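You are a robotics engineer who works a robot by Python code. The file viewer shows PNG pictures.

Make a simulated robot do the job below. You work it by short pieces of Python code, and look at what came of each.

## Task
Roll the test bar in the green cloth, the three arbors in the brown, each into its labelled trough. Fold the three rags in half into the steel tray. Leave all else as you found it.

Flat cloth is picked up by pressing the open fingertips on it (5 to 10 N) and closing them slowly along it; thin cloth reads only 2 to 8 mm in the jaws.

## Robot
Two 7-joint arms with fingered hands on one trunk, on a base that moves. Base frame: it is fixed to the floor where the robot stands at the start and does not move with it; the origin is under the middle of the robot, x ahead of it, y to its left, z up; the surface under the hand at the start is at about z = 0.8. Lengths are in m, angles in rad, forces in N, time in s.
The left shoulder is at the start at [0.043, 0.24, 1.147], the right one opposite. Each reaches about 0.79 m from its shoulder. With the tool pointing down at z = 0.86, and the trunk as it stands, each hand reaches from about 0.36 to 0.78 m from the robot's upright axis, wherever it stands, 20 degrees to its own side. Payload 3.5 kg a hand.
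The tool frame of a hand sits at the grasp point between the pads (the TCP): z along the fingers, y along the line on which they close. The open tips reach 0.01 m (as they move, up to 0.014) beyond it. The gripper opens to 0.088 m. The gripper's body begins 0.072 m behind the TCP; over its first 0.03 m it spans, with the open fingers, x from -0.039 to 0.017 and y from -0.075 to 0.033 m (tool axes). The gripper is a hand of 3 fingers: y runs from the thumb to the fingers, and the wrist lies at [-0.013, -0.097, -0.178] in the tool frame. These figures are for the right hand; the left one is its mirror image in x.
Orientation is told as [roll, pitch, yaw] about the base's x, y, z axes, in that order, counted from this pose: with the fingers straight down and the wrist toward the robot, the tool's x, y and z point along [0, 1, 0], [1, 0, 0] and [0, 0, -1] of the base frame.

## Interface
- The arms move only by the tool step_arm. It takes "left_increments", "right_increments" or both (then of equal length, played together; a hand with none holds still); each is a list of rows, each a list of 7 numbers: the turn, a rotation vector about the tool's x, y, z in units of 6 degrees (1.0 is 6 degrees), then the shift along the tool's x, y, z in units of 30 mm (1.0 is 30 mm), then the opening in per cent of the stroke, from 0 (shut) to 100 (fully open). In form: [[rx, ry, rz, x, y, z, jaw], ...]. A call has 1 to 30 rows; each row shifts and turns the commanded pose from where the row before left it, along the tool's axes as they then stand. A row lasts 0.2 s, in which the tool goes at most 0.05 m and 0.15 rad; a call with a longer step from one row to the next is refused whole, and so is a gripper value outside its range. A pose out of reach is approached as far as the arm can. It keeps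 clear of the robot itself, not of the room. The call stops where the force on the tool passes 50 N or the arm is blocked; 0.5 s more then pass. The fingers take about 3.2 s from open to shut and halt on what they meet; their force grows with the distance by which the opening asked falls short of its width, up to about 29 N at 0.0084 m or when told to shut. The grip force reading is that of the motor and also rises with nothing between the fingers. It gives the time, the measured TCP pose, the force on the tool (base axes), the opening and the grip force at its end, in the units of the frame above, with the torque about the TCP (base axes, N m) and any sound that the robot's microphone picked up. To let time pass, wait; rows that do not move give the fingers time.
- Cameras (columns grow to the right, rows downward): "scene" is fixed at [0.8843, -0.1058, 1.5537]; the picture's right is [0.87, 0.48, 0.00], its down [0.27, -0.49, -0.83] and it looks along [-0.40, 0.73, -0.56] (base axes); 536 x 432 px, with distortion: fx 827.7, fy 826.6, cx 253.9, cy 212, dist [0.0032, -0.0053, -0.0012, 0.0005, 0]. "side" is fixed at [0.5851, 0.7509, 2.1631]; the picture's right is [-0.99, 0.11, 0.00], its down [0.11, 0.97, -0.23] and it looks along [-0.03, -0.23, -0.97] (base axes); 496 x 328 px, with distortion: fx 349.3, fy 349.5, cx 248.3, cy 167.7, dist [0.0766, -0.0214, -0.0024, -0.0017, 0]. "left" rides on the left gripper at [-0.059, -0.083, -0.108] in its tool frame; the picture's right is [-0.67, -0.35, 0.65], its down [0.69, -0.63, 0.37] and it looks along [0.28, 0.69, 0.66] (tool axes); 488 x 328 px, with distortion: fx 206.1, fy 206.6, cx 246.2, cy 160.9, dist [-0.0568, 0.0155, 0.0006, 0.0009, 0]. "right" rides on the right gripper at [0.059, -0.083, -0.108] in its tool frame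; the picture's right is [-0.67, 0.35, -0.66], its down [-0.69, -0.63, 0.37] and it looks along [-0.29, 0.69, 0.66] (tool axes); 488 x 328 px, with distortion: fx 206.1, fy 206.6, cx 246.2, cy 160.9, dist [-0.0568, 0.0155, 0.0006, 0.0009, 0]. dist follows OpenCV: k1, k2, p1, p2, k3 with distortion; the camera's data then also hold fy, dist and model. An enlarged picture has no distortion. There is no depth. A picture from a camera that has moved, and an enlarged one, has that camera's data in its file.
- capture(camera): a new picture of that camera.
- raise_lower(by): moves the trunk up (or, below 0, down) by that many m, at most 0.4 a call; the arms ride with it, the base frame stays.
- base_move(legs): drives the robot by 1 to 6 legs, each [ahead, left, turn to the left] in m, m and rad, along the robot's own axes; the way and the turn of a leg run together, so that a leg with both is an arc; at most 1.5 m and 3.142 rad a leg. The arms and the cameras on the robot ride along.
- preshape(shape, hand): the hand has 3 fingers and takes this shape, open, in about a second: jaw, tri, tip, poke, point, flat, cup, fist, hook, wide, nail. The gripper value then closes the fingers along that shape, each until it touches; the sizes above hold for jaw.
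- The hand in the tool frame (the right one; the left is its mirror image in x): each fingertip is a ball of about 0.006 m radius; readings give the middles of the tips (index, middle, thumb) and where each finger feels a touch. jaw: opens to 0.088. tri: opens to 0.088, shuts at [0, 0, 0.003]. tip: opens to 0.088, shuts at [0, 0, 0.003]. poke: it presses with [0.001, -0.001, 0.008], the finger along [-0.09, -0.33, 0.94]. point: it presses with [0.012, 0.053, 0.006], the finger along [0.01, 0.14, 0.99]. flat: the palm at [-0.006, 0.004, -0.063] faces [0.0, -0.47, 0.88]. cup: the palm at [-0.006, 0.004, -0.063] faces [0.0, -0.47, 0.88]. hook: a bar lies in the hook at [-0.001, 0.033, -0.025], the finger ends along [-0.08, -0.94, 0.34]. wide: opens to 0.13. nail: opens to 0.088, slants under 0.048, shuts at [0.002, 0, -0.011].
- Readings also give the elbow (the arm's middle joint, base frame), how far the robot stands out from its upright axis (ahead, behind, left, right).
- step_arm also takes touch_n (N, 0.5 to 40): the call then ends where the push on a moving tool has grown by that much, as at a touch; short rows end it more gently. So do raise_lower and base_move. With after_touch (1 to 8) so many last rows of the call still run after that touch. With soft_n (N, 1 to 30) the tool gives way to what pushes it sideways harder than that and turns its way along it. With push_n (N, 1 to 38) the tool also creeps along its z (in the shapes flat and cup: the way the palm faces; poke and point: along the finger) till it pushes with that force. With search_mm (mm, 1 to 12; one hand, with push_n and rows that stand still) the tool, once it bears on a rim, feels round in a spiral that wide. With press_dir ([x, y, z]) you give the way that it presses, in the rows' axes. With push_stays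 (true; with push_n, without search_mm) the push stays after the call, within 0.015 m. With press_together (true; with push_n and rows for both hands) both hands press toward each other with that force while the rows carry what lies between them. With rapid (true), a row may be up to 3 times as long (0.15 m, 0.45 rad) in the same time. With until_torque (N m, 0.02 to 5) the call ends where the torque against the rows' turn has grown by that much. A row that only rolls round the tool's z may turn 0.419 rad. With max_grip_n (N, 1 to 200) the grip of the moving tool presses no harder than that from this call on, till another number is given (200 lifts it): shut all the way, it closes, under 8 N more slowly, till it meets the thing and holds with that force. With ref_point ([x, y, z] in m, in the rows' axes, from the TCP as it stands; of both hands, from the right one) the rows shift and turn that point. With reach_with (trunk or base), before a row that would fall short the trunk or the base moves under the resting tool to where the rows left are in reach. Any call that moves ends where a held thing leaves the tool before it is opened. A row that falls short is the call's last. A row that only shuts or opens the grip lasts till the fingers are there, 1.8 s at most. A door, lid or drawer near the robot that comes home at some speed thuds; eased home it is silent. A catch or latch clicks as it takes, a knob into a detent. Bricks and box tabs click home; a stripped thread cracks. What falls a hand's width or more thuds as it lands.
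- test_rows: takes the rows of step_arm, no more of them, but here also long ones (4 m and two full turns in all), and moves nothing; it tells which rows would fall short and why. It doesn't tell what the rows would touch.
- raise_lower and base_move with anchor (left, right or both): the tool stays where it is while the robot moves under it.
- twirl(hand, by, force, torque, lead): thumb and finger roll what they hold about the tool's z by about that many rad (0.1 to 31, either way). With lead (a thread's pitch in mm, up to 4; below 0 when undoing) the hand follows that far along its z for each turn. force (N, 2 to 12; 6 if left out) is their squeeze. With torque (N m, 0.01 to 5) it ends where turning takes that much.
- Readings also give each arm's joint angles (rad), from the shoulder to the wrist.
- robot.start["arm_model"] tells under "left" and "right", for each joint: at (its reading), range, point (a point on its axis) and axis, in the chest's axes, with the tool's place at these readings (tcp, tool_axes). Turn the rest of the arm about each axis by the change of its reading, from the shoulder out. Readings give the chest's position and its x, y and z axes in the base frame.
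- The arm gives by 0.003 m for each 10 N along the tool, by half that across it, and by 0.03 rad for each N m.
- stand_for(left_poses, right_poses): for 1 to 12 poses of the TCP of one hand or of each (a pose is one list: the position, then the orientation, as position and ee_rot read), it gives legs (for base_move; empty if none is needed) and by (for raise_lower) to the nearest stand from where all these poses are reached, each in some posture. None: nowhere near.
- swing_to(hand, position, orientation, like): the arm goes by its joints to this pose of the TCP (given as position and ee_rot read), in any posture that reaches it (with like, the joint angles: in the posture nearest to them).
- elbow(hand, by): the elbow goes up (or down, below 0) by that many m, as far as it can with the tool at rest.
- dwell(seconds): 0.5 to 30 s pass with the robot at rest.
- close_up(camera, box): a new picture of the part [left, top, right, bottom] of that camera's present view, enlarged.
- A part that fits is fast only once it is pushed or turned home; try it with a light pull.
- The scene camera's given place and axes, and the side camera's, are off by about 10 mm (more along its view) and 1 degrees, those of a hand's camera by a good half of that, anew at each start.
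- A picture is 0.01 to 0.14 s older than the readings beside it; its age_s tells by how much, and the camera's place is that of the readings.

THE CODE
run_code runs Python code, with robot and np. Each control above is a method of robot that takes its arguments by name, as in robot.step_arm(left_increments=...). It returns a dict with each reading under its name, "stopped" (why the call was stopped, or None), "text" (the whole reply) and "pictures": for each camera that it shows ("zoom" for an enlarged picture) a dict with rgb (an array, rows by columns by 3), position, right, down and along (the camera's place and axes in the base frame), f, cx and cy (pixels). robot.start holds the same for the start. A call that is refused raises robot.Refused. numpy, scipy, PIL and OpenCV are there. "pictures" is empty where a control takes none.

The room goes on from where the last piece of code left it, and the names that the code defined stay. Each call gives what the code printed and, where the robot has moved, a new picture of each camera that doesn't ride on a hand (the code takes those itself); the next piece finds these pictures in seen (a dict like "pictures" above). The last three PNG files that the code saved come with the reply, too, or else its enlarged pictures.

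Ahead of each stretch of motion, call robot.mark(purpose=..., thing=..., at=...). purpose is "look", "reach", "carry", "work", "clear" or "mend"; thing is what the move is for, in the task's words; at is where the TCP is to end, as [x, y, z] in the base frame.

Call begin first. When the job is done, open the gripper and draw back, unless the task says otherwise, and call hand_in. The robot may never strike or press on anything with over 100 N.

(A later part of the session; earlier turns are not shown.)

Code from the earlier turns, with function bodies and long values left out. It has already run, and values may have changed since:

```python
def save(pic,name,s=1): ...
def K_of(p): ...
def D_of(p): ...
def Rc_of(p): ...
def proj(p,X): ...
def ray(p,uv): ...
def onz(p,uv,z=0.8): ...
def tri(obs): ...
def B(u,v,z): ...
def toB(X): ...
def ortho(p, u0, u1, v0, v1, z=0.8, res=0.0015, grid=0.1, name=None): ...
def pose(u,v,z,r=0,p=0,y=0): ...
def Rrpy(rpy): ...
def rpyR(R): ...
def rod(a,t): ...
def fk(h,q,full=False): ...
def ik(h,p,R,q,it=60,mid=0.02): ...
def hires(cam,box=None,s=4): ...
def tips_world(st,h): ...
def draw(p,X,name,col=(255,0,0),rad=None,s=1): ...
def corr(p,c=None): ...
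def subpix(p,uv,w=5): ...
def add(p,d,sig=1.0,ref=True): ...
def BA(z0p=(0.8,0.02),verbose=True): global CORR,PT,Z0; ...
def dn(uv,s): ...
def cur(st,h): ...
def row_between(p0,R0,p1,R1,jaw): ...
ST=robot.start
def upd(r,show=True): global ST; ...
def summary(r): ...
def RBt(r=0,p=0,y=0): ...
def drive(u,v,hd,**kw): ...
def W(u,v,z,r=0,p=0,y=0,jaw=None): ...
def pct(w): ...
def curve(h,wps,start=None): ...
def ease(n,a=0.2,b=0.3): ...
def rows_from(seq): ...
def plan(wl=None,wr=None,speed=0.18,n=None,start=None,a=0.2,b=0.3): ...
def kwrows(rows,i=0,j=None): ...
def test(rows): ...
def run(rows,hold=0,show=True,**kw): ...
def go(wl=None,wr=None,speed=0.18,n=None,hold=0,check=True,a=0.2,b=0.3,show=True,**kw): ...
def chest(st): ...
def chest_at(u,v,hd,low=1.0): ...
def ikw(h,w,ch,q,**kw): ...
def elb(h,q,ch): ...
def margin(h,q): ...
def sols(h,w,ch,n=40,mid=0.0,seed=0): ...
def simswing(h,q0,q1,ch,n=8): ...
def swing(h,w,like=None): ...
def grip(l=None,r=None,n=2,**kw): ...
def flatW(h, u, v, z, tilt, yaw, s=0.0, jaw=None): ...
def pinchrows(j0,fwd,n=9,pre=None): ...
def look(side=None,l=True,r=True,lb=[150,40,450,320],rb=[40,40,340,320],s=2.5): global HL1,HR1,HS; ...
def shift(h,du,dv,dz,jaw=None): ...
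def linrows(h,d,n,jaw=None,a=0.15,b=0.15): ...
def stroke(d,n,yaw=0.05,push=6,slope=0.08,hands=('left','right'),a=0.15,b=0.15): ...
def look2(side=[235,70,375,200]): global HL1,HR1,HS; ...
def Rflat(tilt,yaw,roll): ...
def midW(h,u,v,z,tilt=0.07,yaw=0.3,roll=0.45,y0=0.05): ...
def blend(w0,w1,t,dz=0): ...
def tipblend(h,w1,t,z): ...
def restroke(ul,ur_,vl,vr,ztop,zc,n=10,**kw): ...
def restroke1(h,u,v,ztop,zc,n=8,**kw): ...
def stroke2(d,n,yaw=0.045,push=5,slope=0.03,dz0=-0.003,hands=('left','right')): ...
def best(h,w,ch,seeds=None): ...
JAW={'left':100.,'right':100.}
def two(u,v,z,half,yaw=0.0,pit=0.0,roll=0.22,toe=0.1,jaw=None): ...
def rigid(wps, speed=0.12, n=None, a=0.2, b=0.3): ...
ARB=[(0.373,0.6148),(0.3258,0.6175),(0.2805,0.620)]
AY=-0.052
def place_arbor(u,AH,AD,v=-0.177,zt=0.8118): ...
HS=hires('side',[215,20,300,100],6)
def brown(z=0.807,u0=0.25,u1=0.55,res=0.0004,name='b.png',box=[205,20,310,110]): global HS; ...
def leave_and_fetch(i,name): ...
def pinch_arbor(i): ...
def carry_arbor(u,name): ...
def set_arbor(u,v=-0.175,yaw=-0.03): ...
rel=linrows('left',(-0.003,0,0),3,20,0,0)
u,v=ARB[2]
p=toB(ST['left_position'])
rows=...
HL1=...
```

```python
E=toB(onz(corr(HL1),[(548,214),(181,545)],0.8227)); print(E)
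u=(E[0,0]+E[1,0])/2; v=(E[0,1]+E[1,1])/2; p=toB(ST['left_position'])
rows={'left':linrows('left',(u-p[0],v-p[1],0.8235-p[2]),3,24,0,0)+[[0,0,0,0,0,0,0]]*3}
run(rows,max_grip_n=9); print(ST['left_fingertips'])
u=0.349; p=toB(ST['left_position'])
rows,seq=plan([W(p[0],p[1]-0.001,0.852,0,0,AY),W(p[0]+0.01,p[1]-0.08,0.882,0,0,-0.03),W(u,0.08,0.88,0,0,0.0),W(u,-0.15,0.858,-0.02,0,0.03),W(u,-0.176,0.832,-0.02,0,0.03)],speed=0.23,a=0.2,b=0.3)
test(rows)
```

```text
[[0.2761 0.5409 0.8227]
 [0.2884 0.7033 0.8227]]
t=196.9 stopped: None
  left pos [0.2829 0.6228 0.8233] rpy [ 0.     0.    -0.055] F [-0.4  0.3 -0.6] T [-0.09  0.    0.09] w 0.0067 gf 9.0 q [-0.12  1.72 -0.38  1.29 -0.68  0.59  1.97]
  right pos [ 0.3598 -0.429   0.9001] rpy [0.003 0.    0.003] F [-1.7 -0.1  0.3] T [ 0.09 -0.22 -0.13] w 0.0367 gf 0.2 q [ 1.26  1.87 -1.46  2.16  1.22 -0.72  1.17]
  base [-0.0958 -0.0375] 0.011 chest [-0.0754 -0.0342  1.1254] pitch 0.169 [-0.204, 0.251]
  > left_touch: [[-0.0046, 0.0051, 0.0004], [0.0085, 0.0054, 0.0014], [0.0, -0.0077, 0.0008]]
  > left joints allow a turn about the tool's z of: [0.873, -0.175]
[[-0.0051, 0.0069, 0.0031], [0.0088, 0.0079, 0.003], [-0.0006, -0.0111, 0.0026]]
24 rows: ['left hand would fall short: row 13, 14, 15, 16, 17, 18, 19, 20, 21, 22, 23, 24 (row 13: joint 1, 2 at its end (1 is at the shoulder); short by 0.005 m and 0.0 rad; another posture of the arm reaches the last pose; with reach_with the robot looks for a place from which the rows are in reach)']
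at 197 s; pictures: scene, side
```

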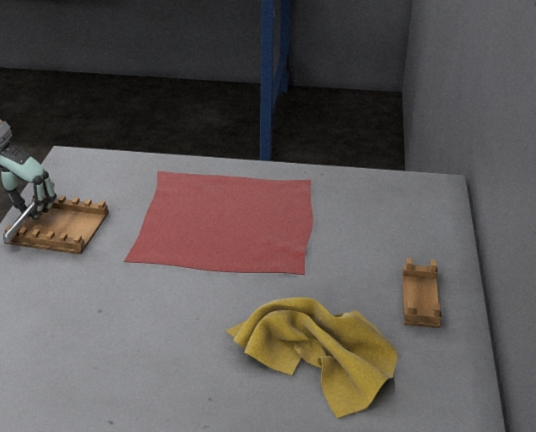

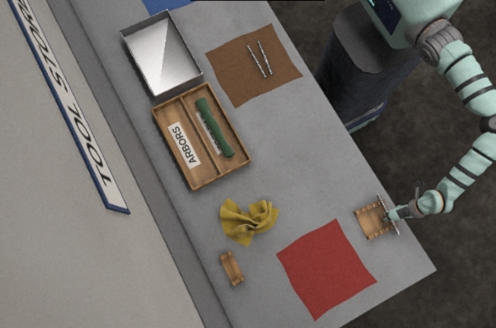

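```python
def quiet(rows):
    t=robot.test_rows(**kwrows(rows,0,30))['text'].split('\n')[0]; return t
p=toB(ST['left_position']); u=0.349; cands={}
for nm,via in dict(
  fwd=[W(0.34,0.61,0.88,0,0,AY),W(0.45,0.45,0.885,0,0,0)],
  fwd2=[W(0.36,0.62,0.88,0,0,AY),W(0.48,0.50,0.88,0,0,0),W(0.48,0.25,0.88,0,0,0)],
  yawm=[W(0.31,0.56,0.88,0,0,-0.3),W(0.38,0.35,0.88,0,0,-0.3)],
  yawp=[W(0.31,0.56,0.88,0,0,0.2),W(0.40,0.35,0.88,0,0,0.2)],
  pit=[W(0.33,0.58,0.885,0,-0.25,-0.1),W(0.44,0.40,0.885,0,-0.3,-0.1)],
  rollm=[W(0.31,0.57,0.89,-0.2,0,-0.2),W(0.42,0.40,0.89,-0.2,-0.1,-0.2)],
  ).items():
    rows,seq=plan([W(p[0],p[1]-0.001,0.852,0,0,AY)]+via+[W(u+0.02,0.05,0.88,0,0,0.0),W(u,-0.15,0.858,-0.02,0,0.03),W(u,-0.176,0.832,-0.02,0,0.03)],speed=0.25,a=0.2,b=0.3)
    cands[nm]=rows; print(nm,len(rows['left']),quiet(rows)[:230])
```

```text
fwd 28 left hand would fall short: row 13, 14, 15, 16, 17, 18, 19, 20, 21, 22, 23, 24, 25, 26, 27 (row 13: joint 5, 7 at its end (1 is at the shoulder); short by 0.045 m and 0.0 rad; another posture of the arm reaches the last pose; with
fwd2 30 left hand would fall short: row 14, 15, 16, 17, 18, 19, 20, 21, 22, 23, 24, 25, 26, 27, 28, 29 (row 14: joint 5, 7 at its end (1 is at the shoulder); short by 0.035 m and 0.017 rad; another posture of the arm reaches the last pose
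yawm 29 left hand would fall short: row 14, 15, 16, 17, 18, 19, 20, 21, 22, 23, 24, 25, 26, 27, 28 (row 14: joint 5, 7 at its end (1 is at the shoulder); short by 0.01 m and 0.017 rad; another posture of the arm reaches the last pose; wit
yawp 29 left hand would fall short: row 16, 17, 18, 19, 20, 21, 22, 23, 24, 25, 26, 27, 28, 29 (row 16: joint 1, 2 at its end (1 is at the shoulder); short by 0.024 m and 0.017 rad; another posture of the arm reaches the last pose; with r
pit 30 every row is in reach
rollm 29 left hand would fall short: row 15, 16, 17, 18, 19, 20, 21, 22, 23, 24, 25, 26, 27, 28 (row 15: joint 5, 7 at its end (1 is at the shoulder); short by 0.021 m and 0.035 rad; another posture of the arm reaches the last pose; with r
at 197 s; pictures: scene, side
```

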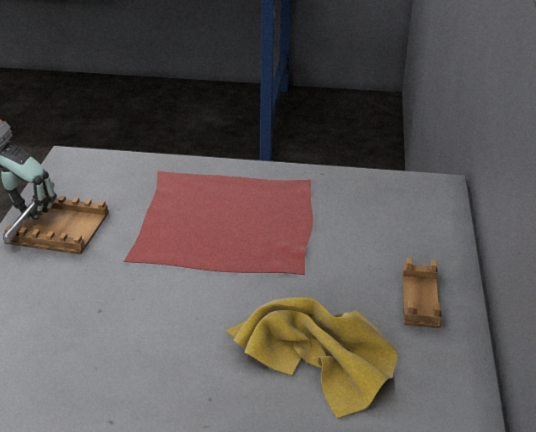

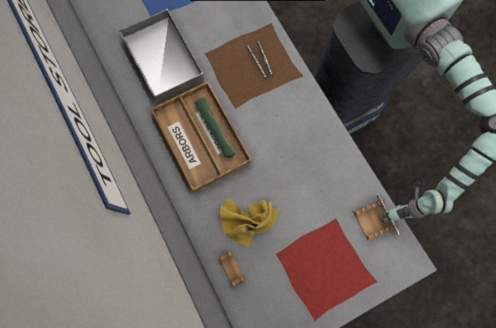

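```python
robot.mark(purpose='carry',thing='third arbor',at=B(0.349,-0.176,0.812).tolist())
rows=cands['pit']; run({'left':rows['left'][:15]}); print(ST['left_fingertips'],ST.get('left_touch'))
rest={'left':rows['left'][15:]}
if not ST['stopped'] and test(rest):
    run(rest); print(ST['left_fingertips'],ST.get('left_touch'))
HL1=hires('left',[100,0,488,328],2); save(HL1,'a.png'); brown(z=0.837)
```

```text
t=202.1 stopped: None
  left pos [0.4167 0.2517 0.8834] rpy [ 0.009 -0.183 -0.069] F [-0.8 -0.  -3.3] T [ 0.01 -0.15  0.05] w 0.0038 gf 8.6 q [ 2.06  1.35 -2.41  2.14  0.47 -0.77  2.18]
  right pos [ 0.3599 -0.4302  0.8995] rpy [0.003 0.    0.003] F [ 1.  -0.8 -0.8] T [ 0.15  0.06 -0.03] w 0.0367 gf 0.0 q [ 1.15  1.88 -1.35  2.16  1.22 -0.72  1.17]
  base [-0.0959 -0.0376] 0.011 chest [-0.0744 -0.0355  1.1253] pitch 0.17 [-0.204, 0.251]
  > left_touch: [[-0.0041, 0.0049, -0.0049], -, [-0.0012, -0.0072, -0.0051]]
  > left joints allow a turn about the tool's z of: [5.76, -1.047]
[[-0.0046, 0.0052, 0.0028], [0.0088, 0.0049, 0.0024], [0.0, -0.0081, 0.0012]] [[-0.0041, 0.0049, -0.0049], None, [-0.0012, -0.0072, -0.0051]]
15 rows: ['every row is in reach']
t=206.1 stopped: None
  left pos [ 0.3491 -0.1761  0.8289] rpy [-0.017  0.     0.029] F [-0.3  0.2 -1.9] T [-0.05  0.04  0.03] w 0.0036 gf 9.1 q [ 2.    0.05 -1.89  1.5   1.49 -1.36  2.51]
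  right pos [ 0.36   -0.4309  0.8992] rpy [0.005 0.    0.003] F [ 0.2 -2.1  0.3] T [ 0.29  0.13 -0.02] w 0.0367 gf 0.0 q [ 1.15  1.87 -1.35  2.16  1.22 -0.73  1.18]
  base [-0.0959 -0.0376] 0.011 chest [-0.0746 -0.0377  1.1264] pitch 0.169 [-0.204, 0.251]
  > left_touch: [[-0.004, 0.0053, -0.0047], -, [0.0003, -0.0059, -0.0061]]
  > left joints allow a turn about the tool's z of: [1.222, 0.0]
[[-0.0046, 0.0052, 0.0028], [0.0088, 0.0049, 0.0024], [0.0, -0.0081, 0.0012]] [[-0.004, 0.0053, -0.0047], None, [0.0003, -0.0059, -0.0061]]
at 206 s; pictures: scene, side, a.png, b.png
```

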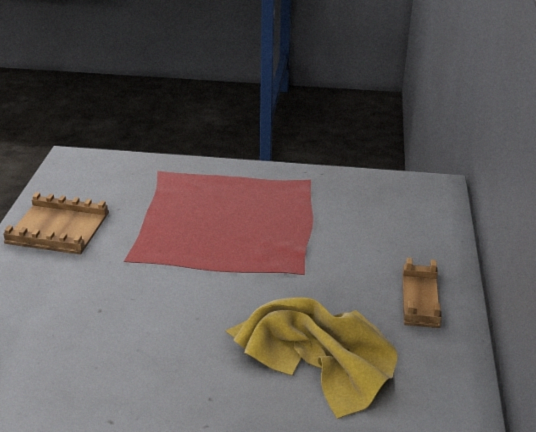

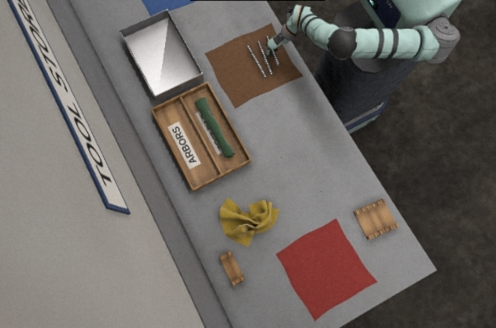

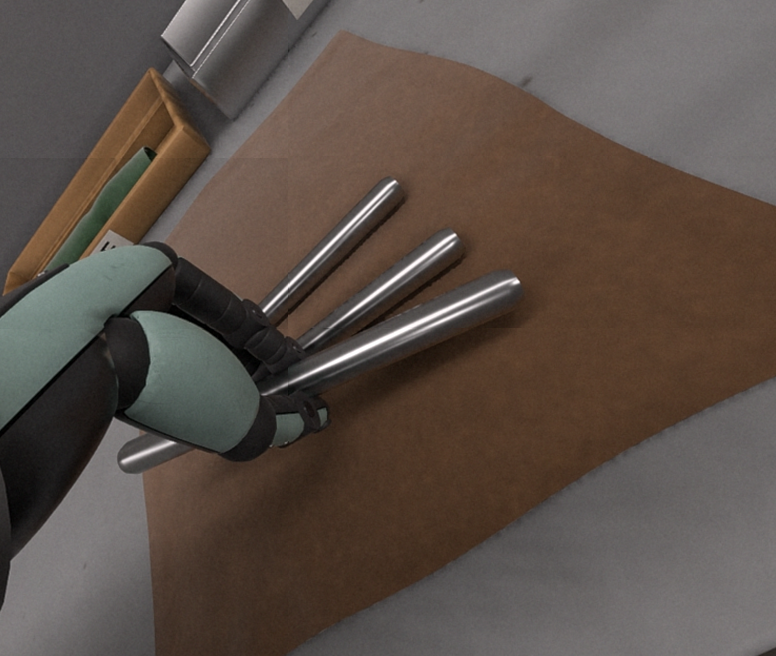

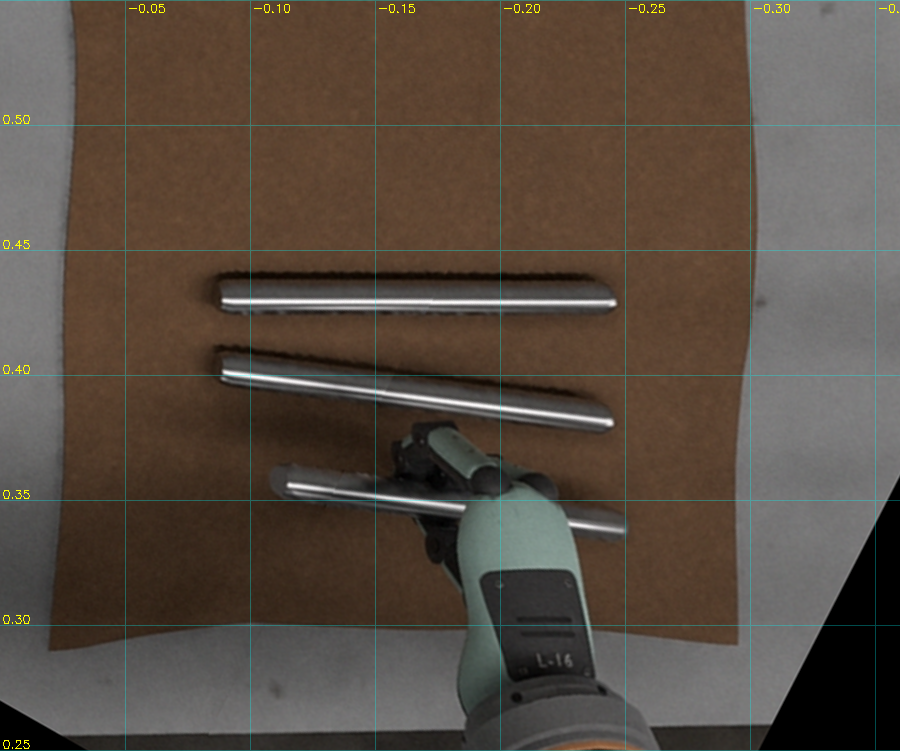

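```python
set_arbor(0.356,v=-0.175,yaw=0.02)
rel=linrows('left',(-0.001,0,0),2,20,0,0)
for r,j in zip(rel,(19,22)): r[6]=j
run({'left':rel},show=False)
robot.mark(purpose='work',thing='three arbors',at=B(0.392,-0.183,0.812).tolist())
rows,seq=plan([W(0.356,-0.176,0.828,0,0,0.01,26),W(0.375,-0.181,0.834,0,0,0.0,70),W(0.39,-0.183,0.832,0,0,0.0,100)],n=11,a=0.1)
for i,r in enumerate(rows['left']): r[6]=float(np.interp(i,[0,2,10],[23,26,100]))
run(rows,hold=2)
brown(); HL1=hires('left',[100,0,488,328],2); save(HL1,'a.png'); print(toB(tips_world(ST,'left')))
```

```text
t=209.0 stopped: None
  left pos [ 0.3554 -0.1748  0.8131] rpy [-0.016  0.     0.022] F [-0.2  1.1  1.4] T [-0.18  0.18 -0.05] w 0.0122 gf 4.9 q [ 1.95  0.04 -1.91  1.46  1.45 -1.33  2.48]
  right pos [ 0.3597 -0.4308  0.8994] rpy [0.005 0.    0.003] F [ 0.2 -2.2  0.3] T [ 0.28  0.12 -0.02] w 0.0367 gf 0.1 q [ 1.15  1.87 -1.35  2.16  1.22 -0.73  1.18]
  base [-0.0958 -0.0375] 0.011 chest [-0.0751 -0.0375  1.1265] pitch 0.168 [-0.204, 0.251]
  > left_touch: [[-0.0051, 0.0062, 0.0056], -, [0.0, -0.0078, 0.0031]]
  > left joints allow a turn about the tool's z of: [1.222, -0.175]
[[-0.0054, 0.0093, 0.0036], [0.0085, 0.0109, 0.0014], [0.0007, -0.0122, 0.0023]] [[-0.0051, 0.0062, 0.0056], None, [0.0, -0.0078, 0.0031]]
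t=213.2 stopped: None
  left pos [ 0.3904 -0.1832  0.8316] rpy [-0.003 -0.005  0.003] F [-1.1 -0.1 -1.9] T [-0.03 -0.08  0.  ] w 0.0808 gf 0.1 q [ 1.96  0.04 -1.88  1.33  1.5  -1.29  2.3 ]
  right pos [ 0.3598 -0.4308  0.8993] rpy [0.005 0.    0.003] F [ 0.1 -2.3  0.1] T [0.31 0.11 0.  ] w 0.0367 gf 0.0 q [ 1.15  1.87 -1.35  2.16  1.22 -0.73  1.18]
  base [-0.0958 -0.0375] 0.011 chest [-0.0748 -0.0376  1.1266] pitch 0.169 [-0.204, 0.251]
  > left joints allow a turn about the tool's z of: [1.047, -0.175]
[[ 0.4374 -0.1882  0.8291]
 [ 0.4399 -0.1737  0.829 ]
 [ 0.34   -0.1823  0.8309]]
at 215 s; pictures: scene, side, b.png, a.png
```

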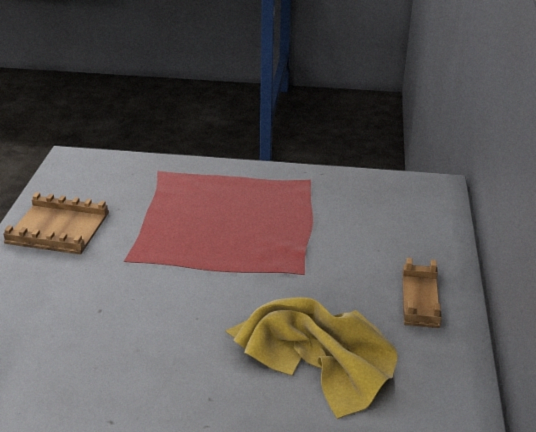

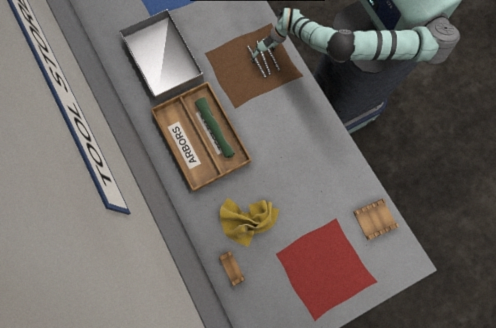

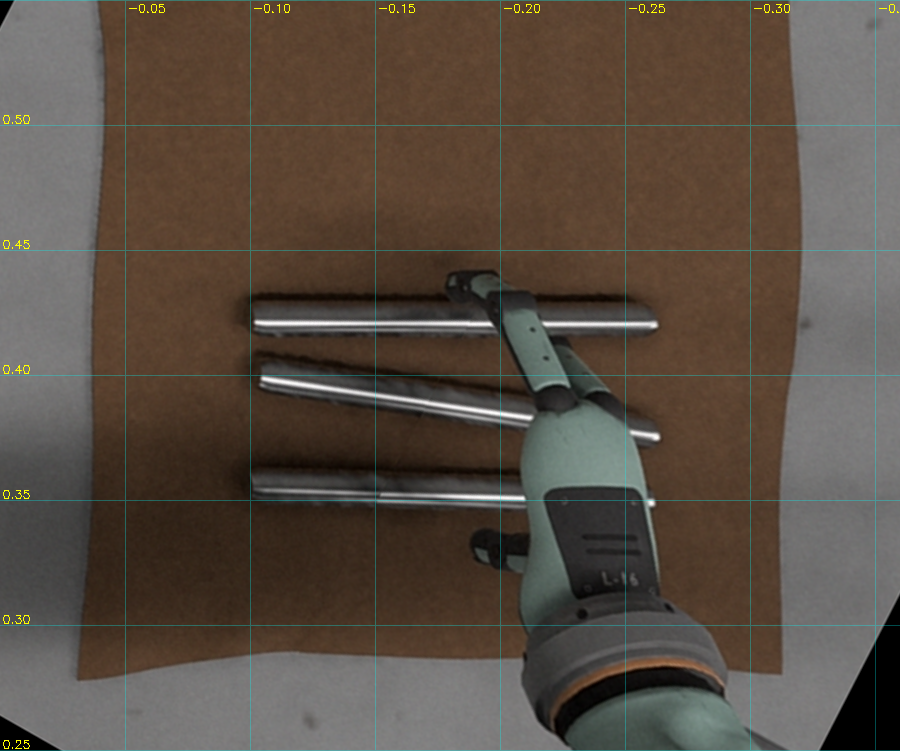

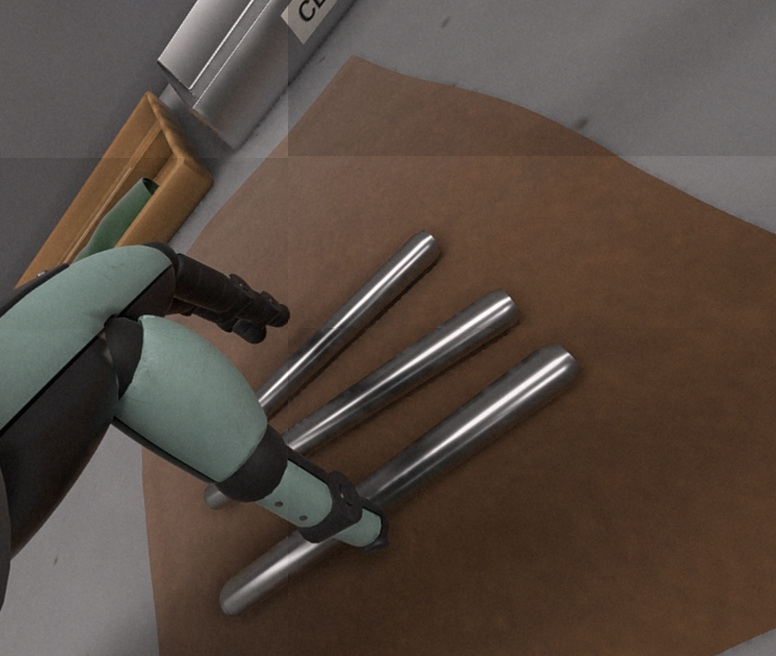

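```python
go([W(0.3897,-0.183,0.8125,0,0,0.0,100)],None,n=3,check=False,show=False)
rows={'left':[[0,0,0,0,0.0003/0.03,0,float(j)] for j in np.linspace(100,38,13)[1:]]+[[0,0,0,0,0,0,38]]*2}
run(rows,max_grip_n=5); print(toB(tips_world(ST,'left')))
brown(); HL1=hires('left',[100,0,488,328],2); save(HL1,'a.png')
```

```text
t=229.6 stopped: None
  left pos [ 0.3928 -0.1827  0.8128] rpy [-0.003  0.005 -0.006] F [-0.3 -0.6  0.4] T [-0.09  0.05 -0.07] w 0.0385 gf 4.6 q [ 1.91  0.02 -1.89  1.29  1.46 -1.26  2.28]
  right pos [ 0.3598 -0.4308  0.8994] rpy [0.005 0.    0.003] F [ 0.2 -2.2  0.2] T [ 0.3   0.12 -0.02] w 0.0367 gf 0.0 q [ 1.15  1.87 -1.35  2.16  1.22 -0.73  1.18]
  base [-0.0958 -0.0375] 0.011 chest [-0.0751 -0.0377  1.1266] pitch 0.168 [-0.204, 0.251]
  > left_touch: [[-0.0043, 0.0222, 0.0033], [0.0095, 0.0228, 0.0033], [-0.0012, -0.0191, 0.0038]]
  > left joints allow a turn about the tool's z of: [0.873, -0.175]
[[ 0.4191 -0.1883  0.8099]
 [ 0.4206 -0.174   0.8097]
 [ 0.3689 -0.183   0.8107]]
at 230 s; pictures: scene, side, b.png, a.png
```

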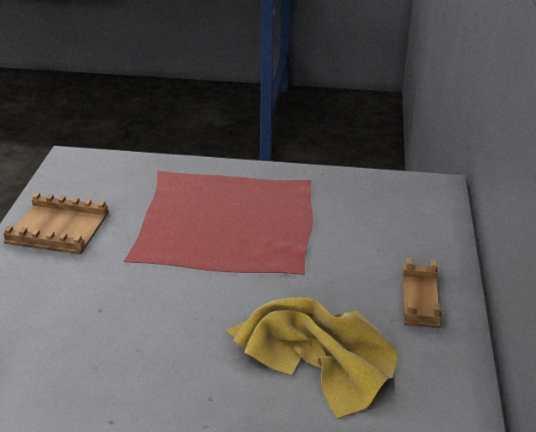

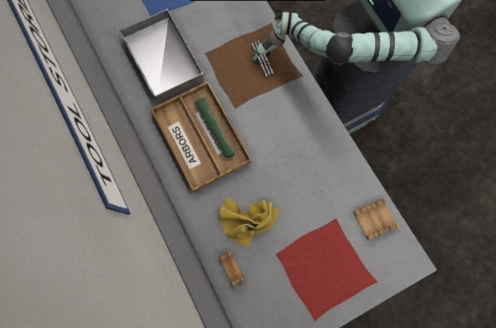

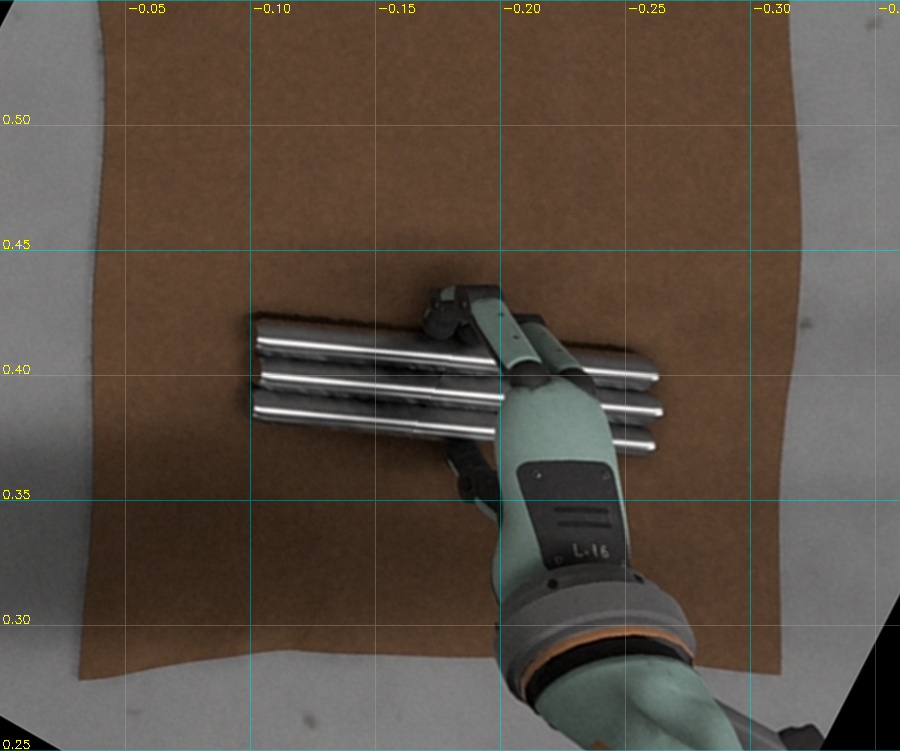

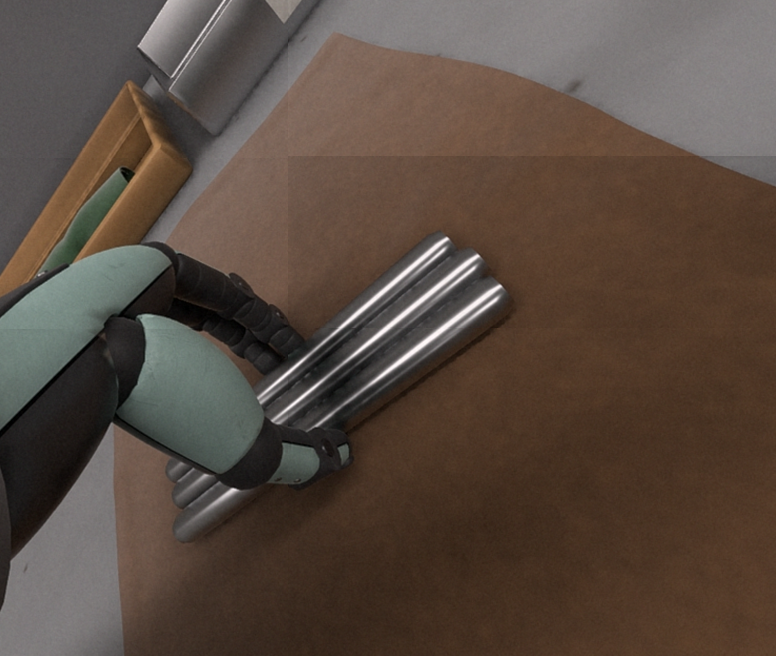

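```python
go([W(0.3928,-0.181,0.8128,0,0,0.115,38)],None,n=5,check=False,hold=1)
brown()
```

```text
t=230.9 stopped: None
  left pos [ 0.3929 -0.1808  0.8131] rpy [ 0.003 -0.005  0.112] F [ 0.7 -0.9 -2. ] T [-0.01  0.01 -0.02] w 0.0389 gf 4.8 q [ 1.92 -0.02 -1.9   1.25  1.54 -1.35  2.38]
  right pos [ 0.3599 -0.431   0.8992] rpy [0.005 0.    0.003] F [ 0.2 -2.3  0.3] T [0.33 0.14 0.  ] w 0.0367 gf 0.0 q [ 1.15  1.87 -1.35  2.16  1.22 -0.73  1.18]
  base [-0.0958 -0.0375] 0.011 chest [-0.0748 -0.0379  1.1265] pitch 0.169 [-0.204, 0.251]
  > left_touch: [[-0.0048, 0.0219, 0.0042], [0.0102, 0.0224, 0.0041], [-0.0003, -0.0192, 0.0041]]
  > left joints allow a turn about the tool's z of: [1.047, 0.0]
at 231 s; pictures: scene, side, b.png
```

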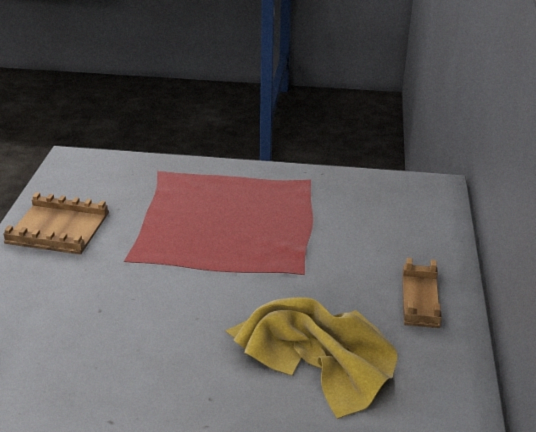

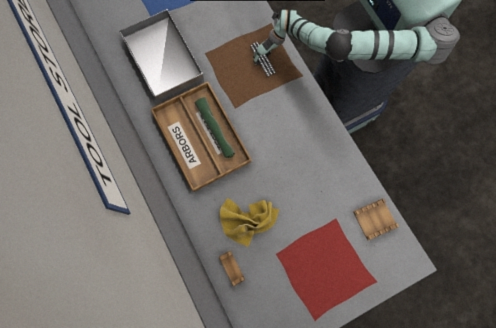

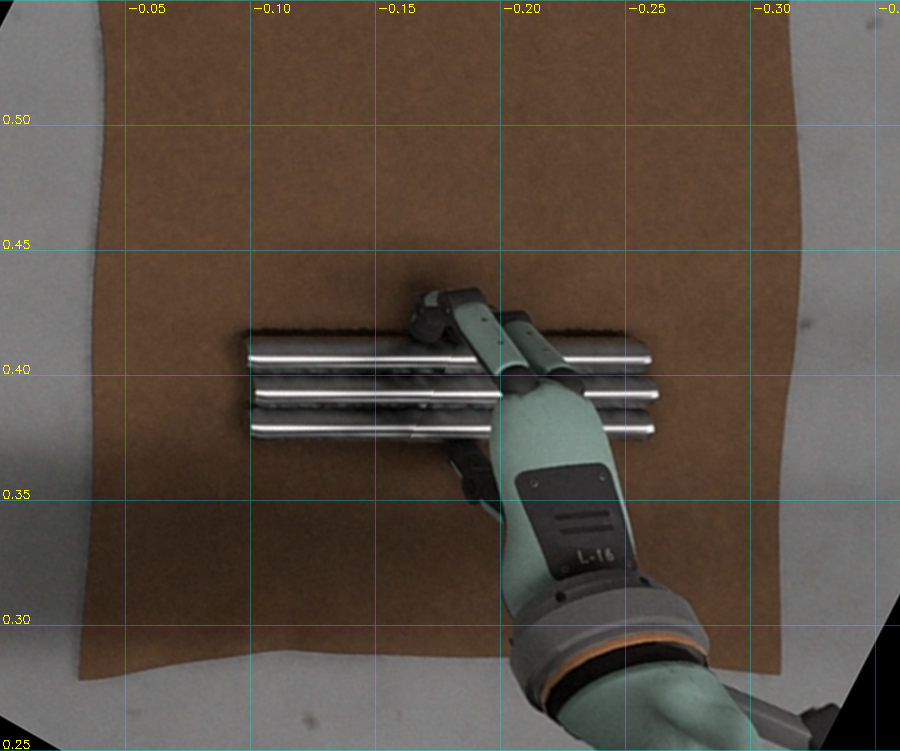

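```python
robot.mark(purpose='reach',thing='brown cloth',at=B(0.311,-0.058,0.812).tolist())
rows,seq=plan([W(0.392,-0.18,0.835,0,0,0.1,52),W(0.375,-0.13,0.865,0,0,0.03,40)],n=5)
rows['left']=[[0,0,0,0,0,0,j] for j in (47,52)]+rows['left']
for r,j in zip(rows['left'][2:],(52,52,52,46,40)): r[6]=j
run(rows,show=False,max_grip_n=200)
drive(-0.1475,-0.177,0.005)
wl=[W(0.313,-0.075,0.85,0,0,0,38),W(0.3125,-0.059,0.8145,0,0,0,38)]
wr=[W(0.313,-0.305,0.855,0,0,0,38),W(0.3135,-0.287,0.8145,0,0,0,38)]
go(wl,wr,speed=0.18,hold=1,max_grip_n=200)
for h in JAW: print(h,toB(tips_world(ST,h)).round(4).tolist())
look(None,lb=[170,40,420,300],rb=[70,40,320,300],s=2.8); brown()
```

```text
t=235.1 stopped: None
  left pos [ 0.3213 -0.2749  0.865 ] rpy [ 0.002 -0.     0.02 ] F [-0.4  1.9 -3.3] T [-0.25 -0.19 -0.13] w 0.0353 gf 0.1 q [ 2.05  0.23 -1.88  1.64  1.51 -1.34  2.44]
  right pos [ 0.3024 -0.5755  0.8987] rpy [ 0.007  0.    -0.01 ] F [-1.6 -2.5 -0.2] T [ 0.33 -0.16  0.09] w 0.0367 gf 0.0 q [ 1.15  1.88 -1.35  2.16  1.22 -0.73  1.18]
  base [-0.1526 -0.1724] 0.009 chest [-0.1273 -0.1769  1.1257] pitch 0.169 [-0.204, 0.251]
12 rows: ['every row is in reach']
t=238.3 stopped: None
  left pos [ 0.3131 -0.0571  0.8137] rpy [-0.004  0.     0.001] F [-0.2  0.5 -0.7] T [-0.1   0.04 -0.01] w 0.034 gf 0.1 q [ 1.86  0.81 -2.11  2.14  0.95 -1.25  2.52]
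  right pos [ 0.3139 -0.2847  0.8146] rpy [-0.007  0.002 -0.003] F [-0.5 -1.   0. ] T [ 0.15 -0.09 -0.01] w 0.0347 gf 0.0 q [ 1.26  0.91 -1.41  2.14  1.05 -1.68  2.16]
  base [-0.1526 -0.1723] 0.009 chest [-0.126  -0.1729  1.1252] pitch 0.171 [-0.204, 0.251]
  > left joints allow a turn about the tool's z of: [6.283, -0.524]
  > right joints allow a turn about the tool's z of: [0.524, -1.047]
left [[0.3362, -0.0632, 0.8108], [0.3364, -0.047, 0.8102], [0.2892, -0.0575, 0.8115]]
right [[0.3366, -0.2798, 0.8117], [0.3367, -0.2936, 0.8114], [0.2902, -0.2846, 0.8124]]
at 238 s; pictures: scene, side, a.png, b.png
```

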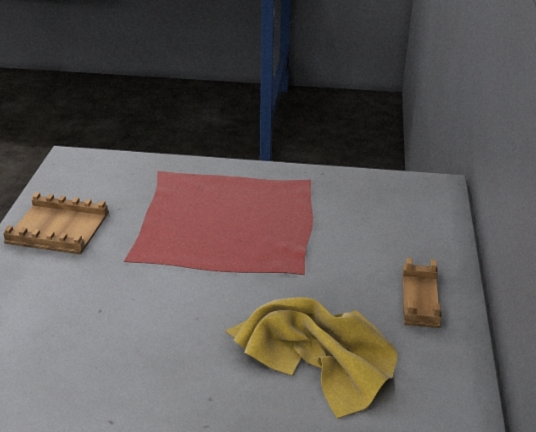

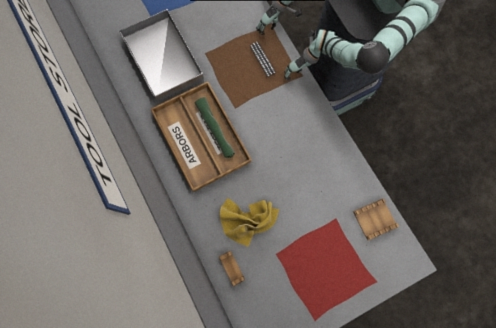

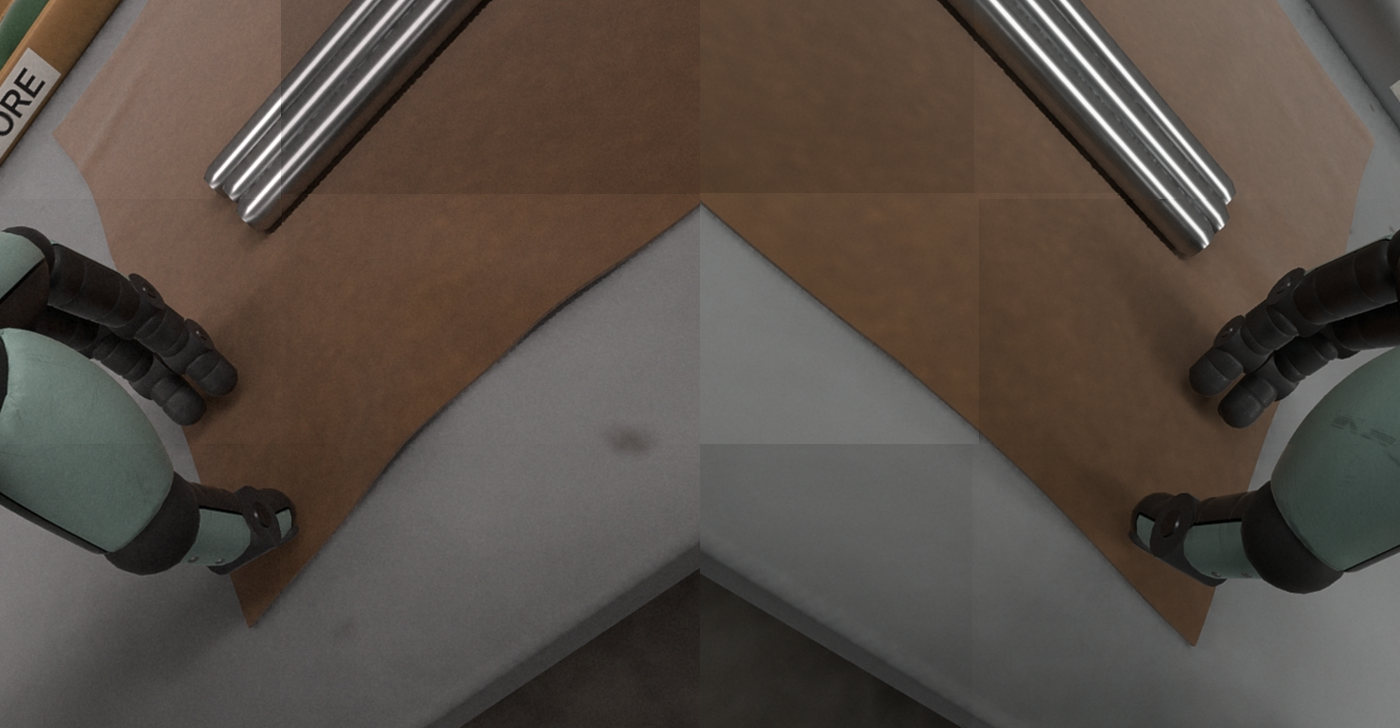

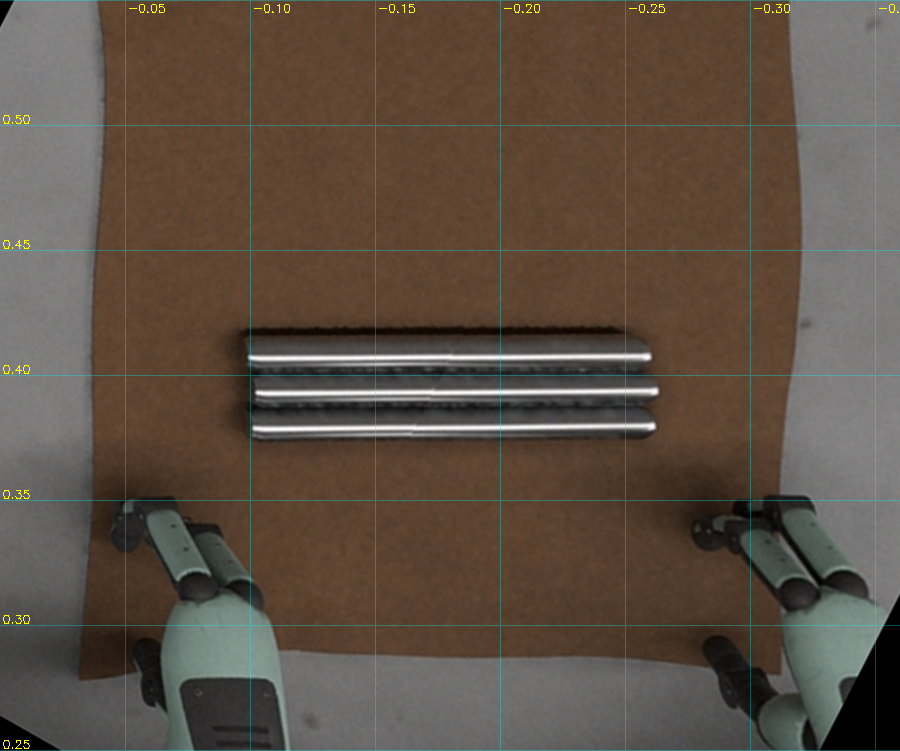

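```python
robot.mark(purpose='work',thing='brown cloth',at=B(0.33,-0.058,0.81).tolist())
rows={h:pinchrows(38,0.018,pre=[[-0.1,0,0,0,0,0.002/0.03,38]]*2+[[0,0,0,0,0,0,38]]*3) for h in JAW}
run(rows,push_n=7)
for h in JAW: print(h,toB(tips_world(ST,h)).round(4).tolist())
look(None,lb=[170,40,420,300],rb=[70,40,320,300],s=2.8); brown()
```

```text
t=242.1 stopped: None
  left pos [ 0.33   -0.0581  0.8101] rpy [-0.004 -0.023 -0.001] F [0.3 1.3 7.8] T [-0.16  0.02  0.  ] w 0.0031 gf 28.7 q [ 1.84  0.8  -2.1   2.07  0.93 -1.21  2.48]
  right pos [ 0.3308 -0.2843  0.8091] rpy [-0.    -0.026 -0.001] F [-0.1 -2.5  8.6] T [ 0.31 -0.06  0.1 ] w 0.0059 gf 29.4 q [ 1.25  0.9  -1.41  2.08  0.99 -1.61  2.11]
  base [-0.1526 -0.1723] 0.009 chest [-0.1287 -0.1728  1.1254] pitch 0.168 [-0.204, 0.251]
  > left joints allow a turn about the tool's z of: [6.283, -0.524]
  > right joints allow a turn about the tool's z of: [0.698, -1.047]
left [[0.3359, -0.063, 0.8071], [0.3322, -0.0505, 0.8092], [0.3282, -0.0596, 0.8103]]
right [[0.3381, -0.2785, 0.8071], [0.3362, -0.2918, 0.8075], [0.3296, -0.2839, 0.8108]]
at 242 s; pictures: scene, side, a.png, b.png
```

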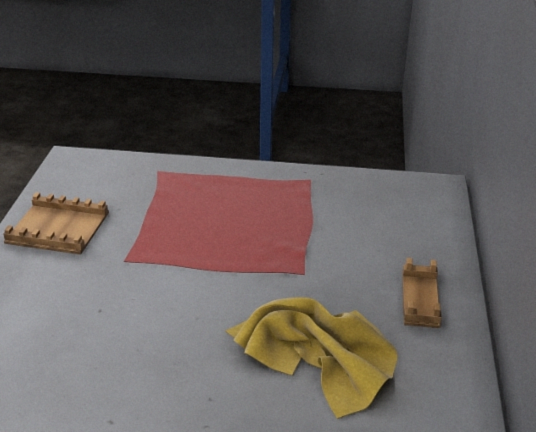

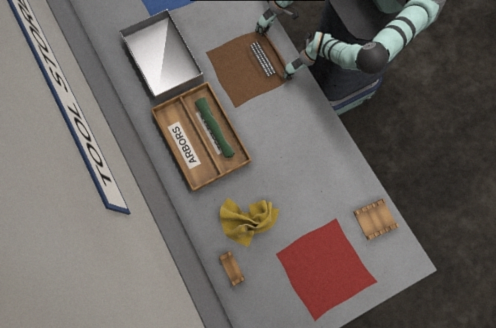

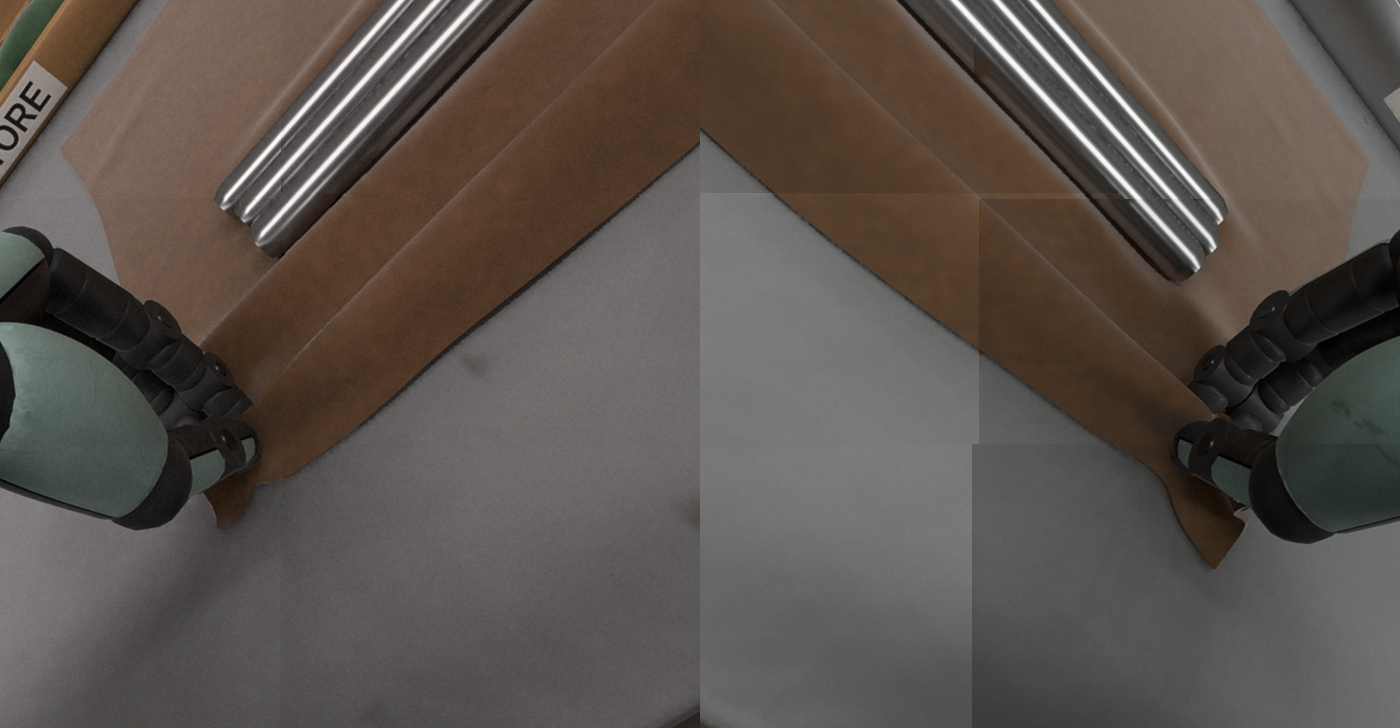

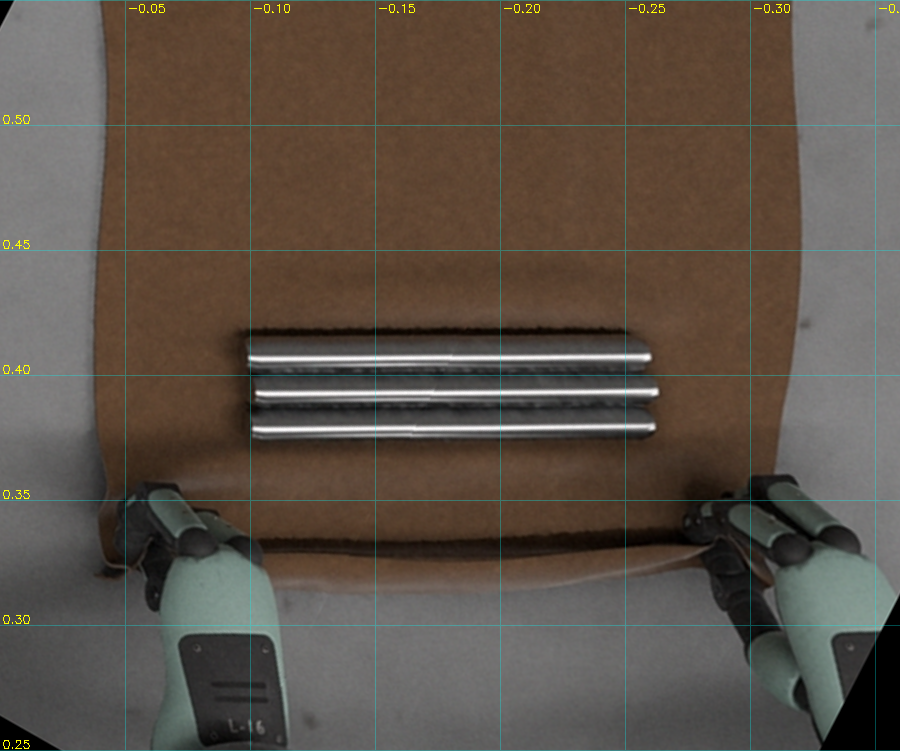

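```python
robot.mark(purpose='work',thing='brown cloth',at=B(0.448,-0.057,0.816).tolist())
def cmd_est(h,dz): p,R=cur(ST,h); return (p+np.array([0,0,dz]),R)
def arc(v,dv): return [W(0.340,v,0.829,0,0.08,0),W(0.365,v+dv*0.5,0.839,0,0.18,0),W(0.397,v+dv,0.833,0,0.27,0),W(0.428,v+dv,0.828,0,0.32,0),W(0.448,v+dv,0.8155,0,0.35,0)]
rows,seq=plan(arc(-0.058,0.0015),arc(-0.2843,-0.0015),n=18,start={h:cmd_est(h,-0.004) for h in JAW})
if test(rows):
    run(rows,hold=1); look(None,lb=[150,20,450,320],rb=[40,20,340,320],s=2.4); brown(z=0.812,u0=0.32,u1=0.62)
```

```text
18 rows: ['every row is in reach']
t=246.3 stopped: None
  left pos [ 0.4494 -0.0565  0.8154] rpy [-0.002  0.345 -0.001] F [-0.4 -1.7 -2. ] T [-0.    0.1  -0.06] w 0.0 gf 29.2 q [ 1.8   0.64 -1.98  1.26  1.91 -0.94  1.26]
  right pos [ 0.4496 -0.2856  0.8151] rpy [-0.005  0.351 -0.001] F [-3.2  0.2 -0.4] T [ 0.19 -0.29 -0.07] w 0.0014 gf 29.0 q [ 1.41  0.67 -1.28  1.26  1.59 -1.45  1.37]
  base [-0.1526 -0.1723] 0.009 chest [-0.1249 -0.1727  1.1249] pitch 0.172 [-0.204, 0.251]
  > left joints allow a turn about the tool's z of: [1.222, -1.047]
  > right joints allow a turn about the tool's z of: [1.222, -1.222]
at 246 s; pictures: scene, side, a.png, b.png
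```

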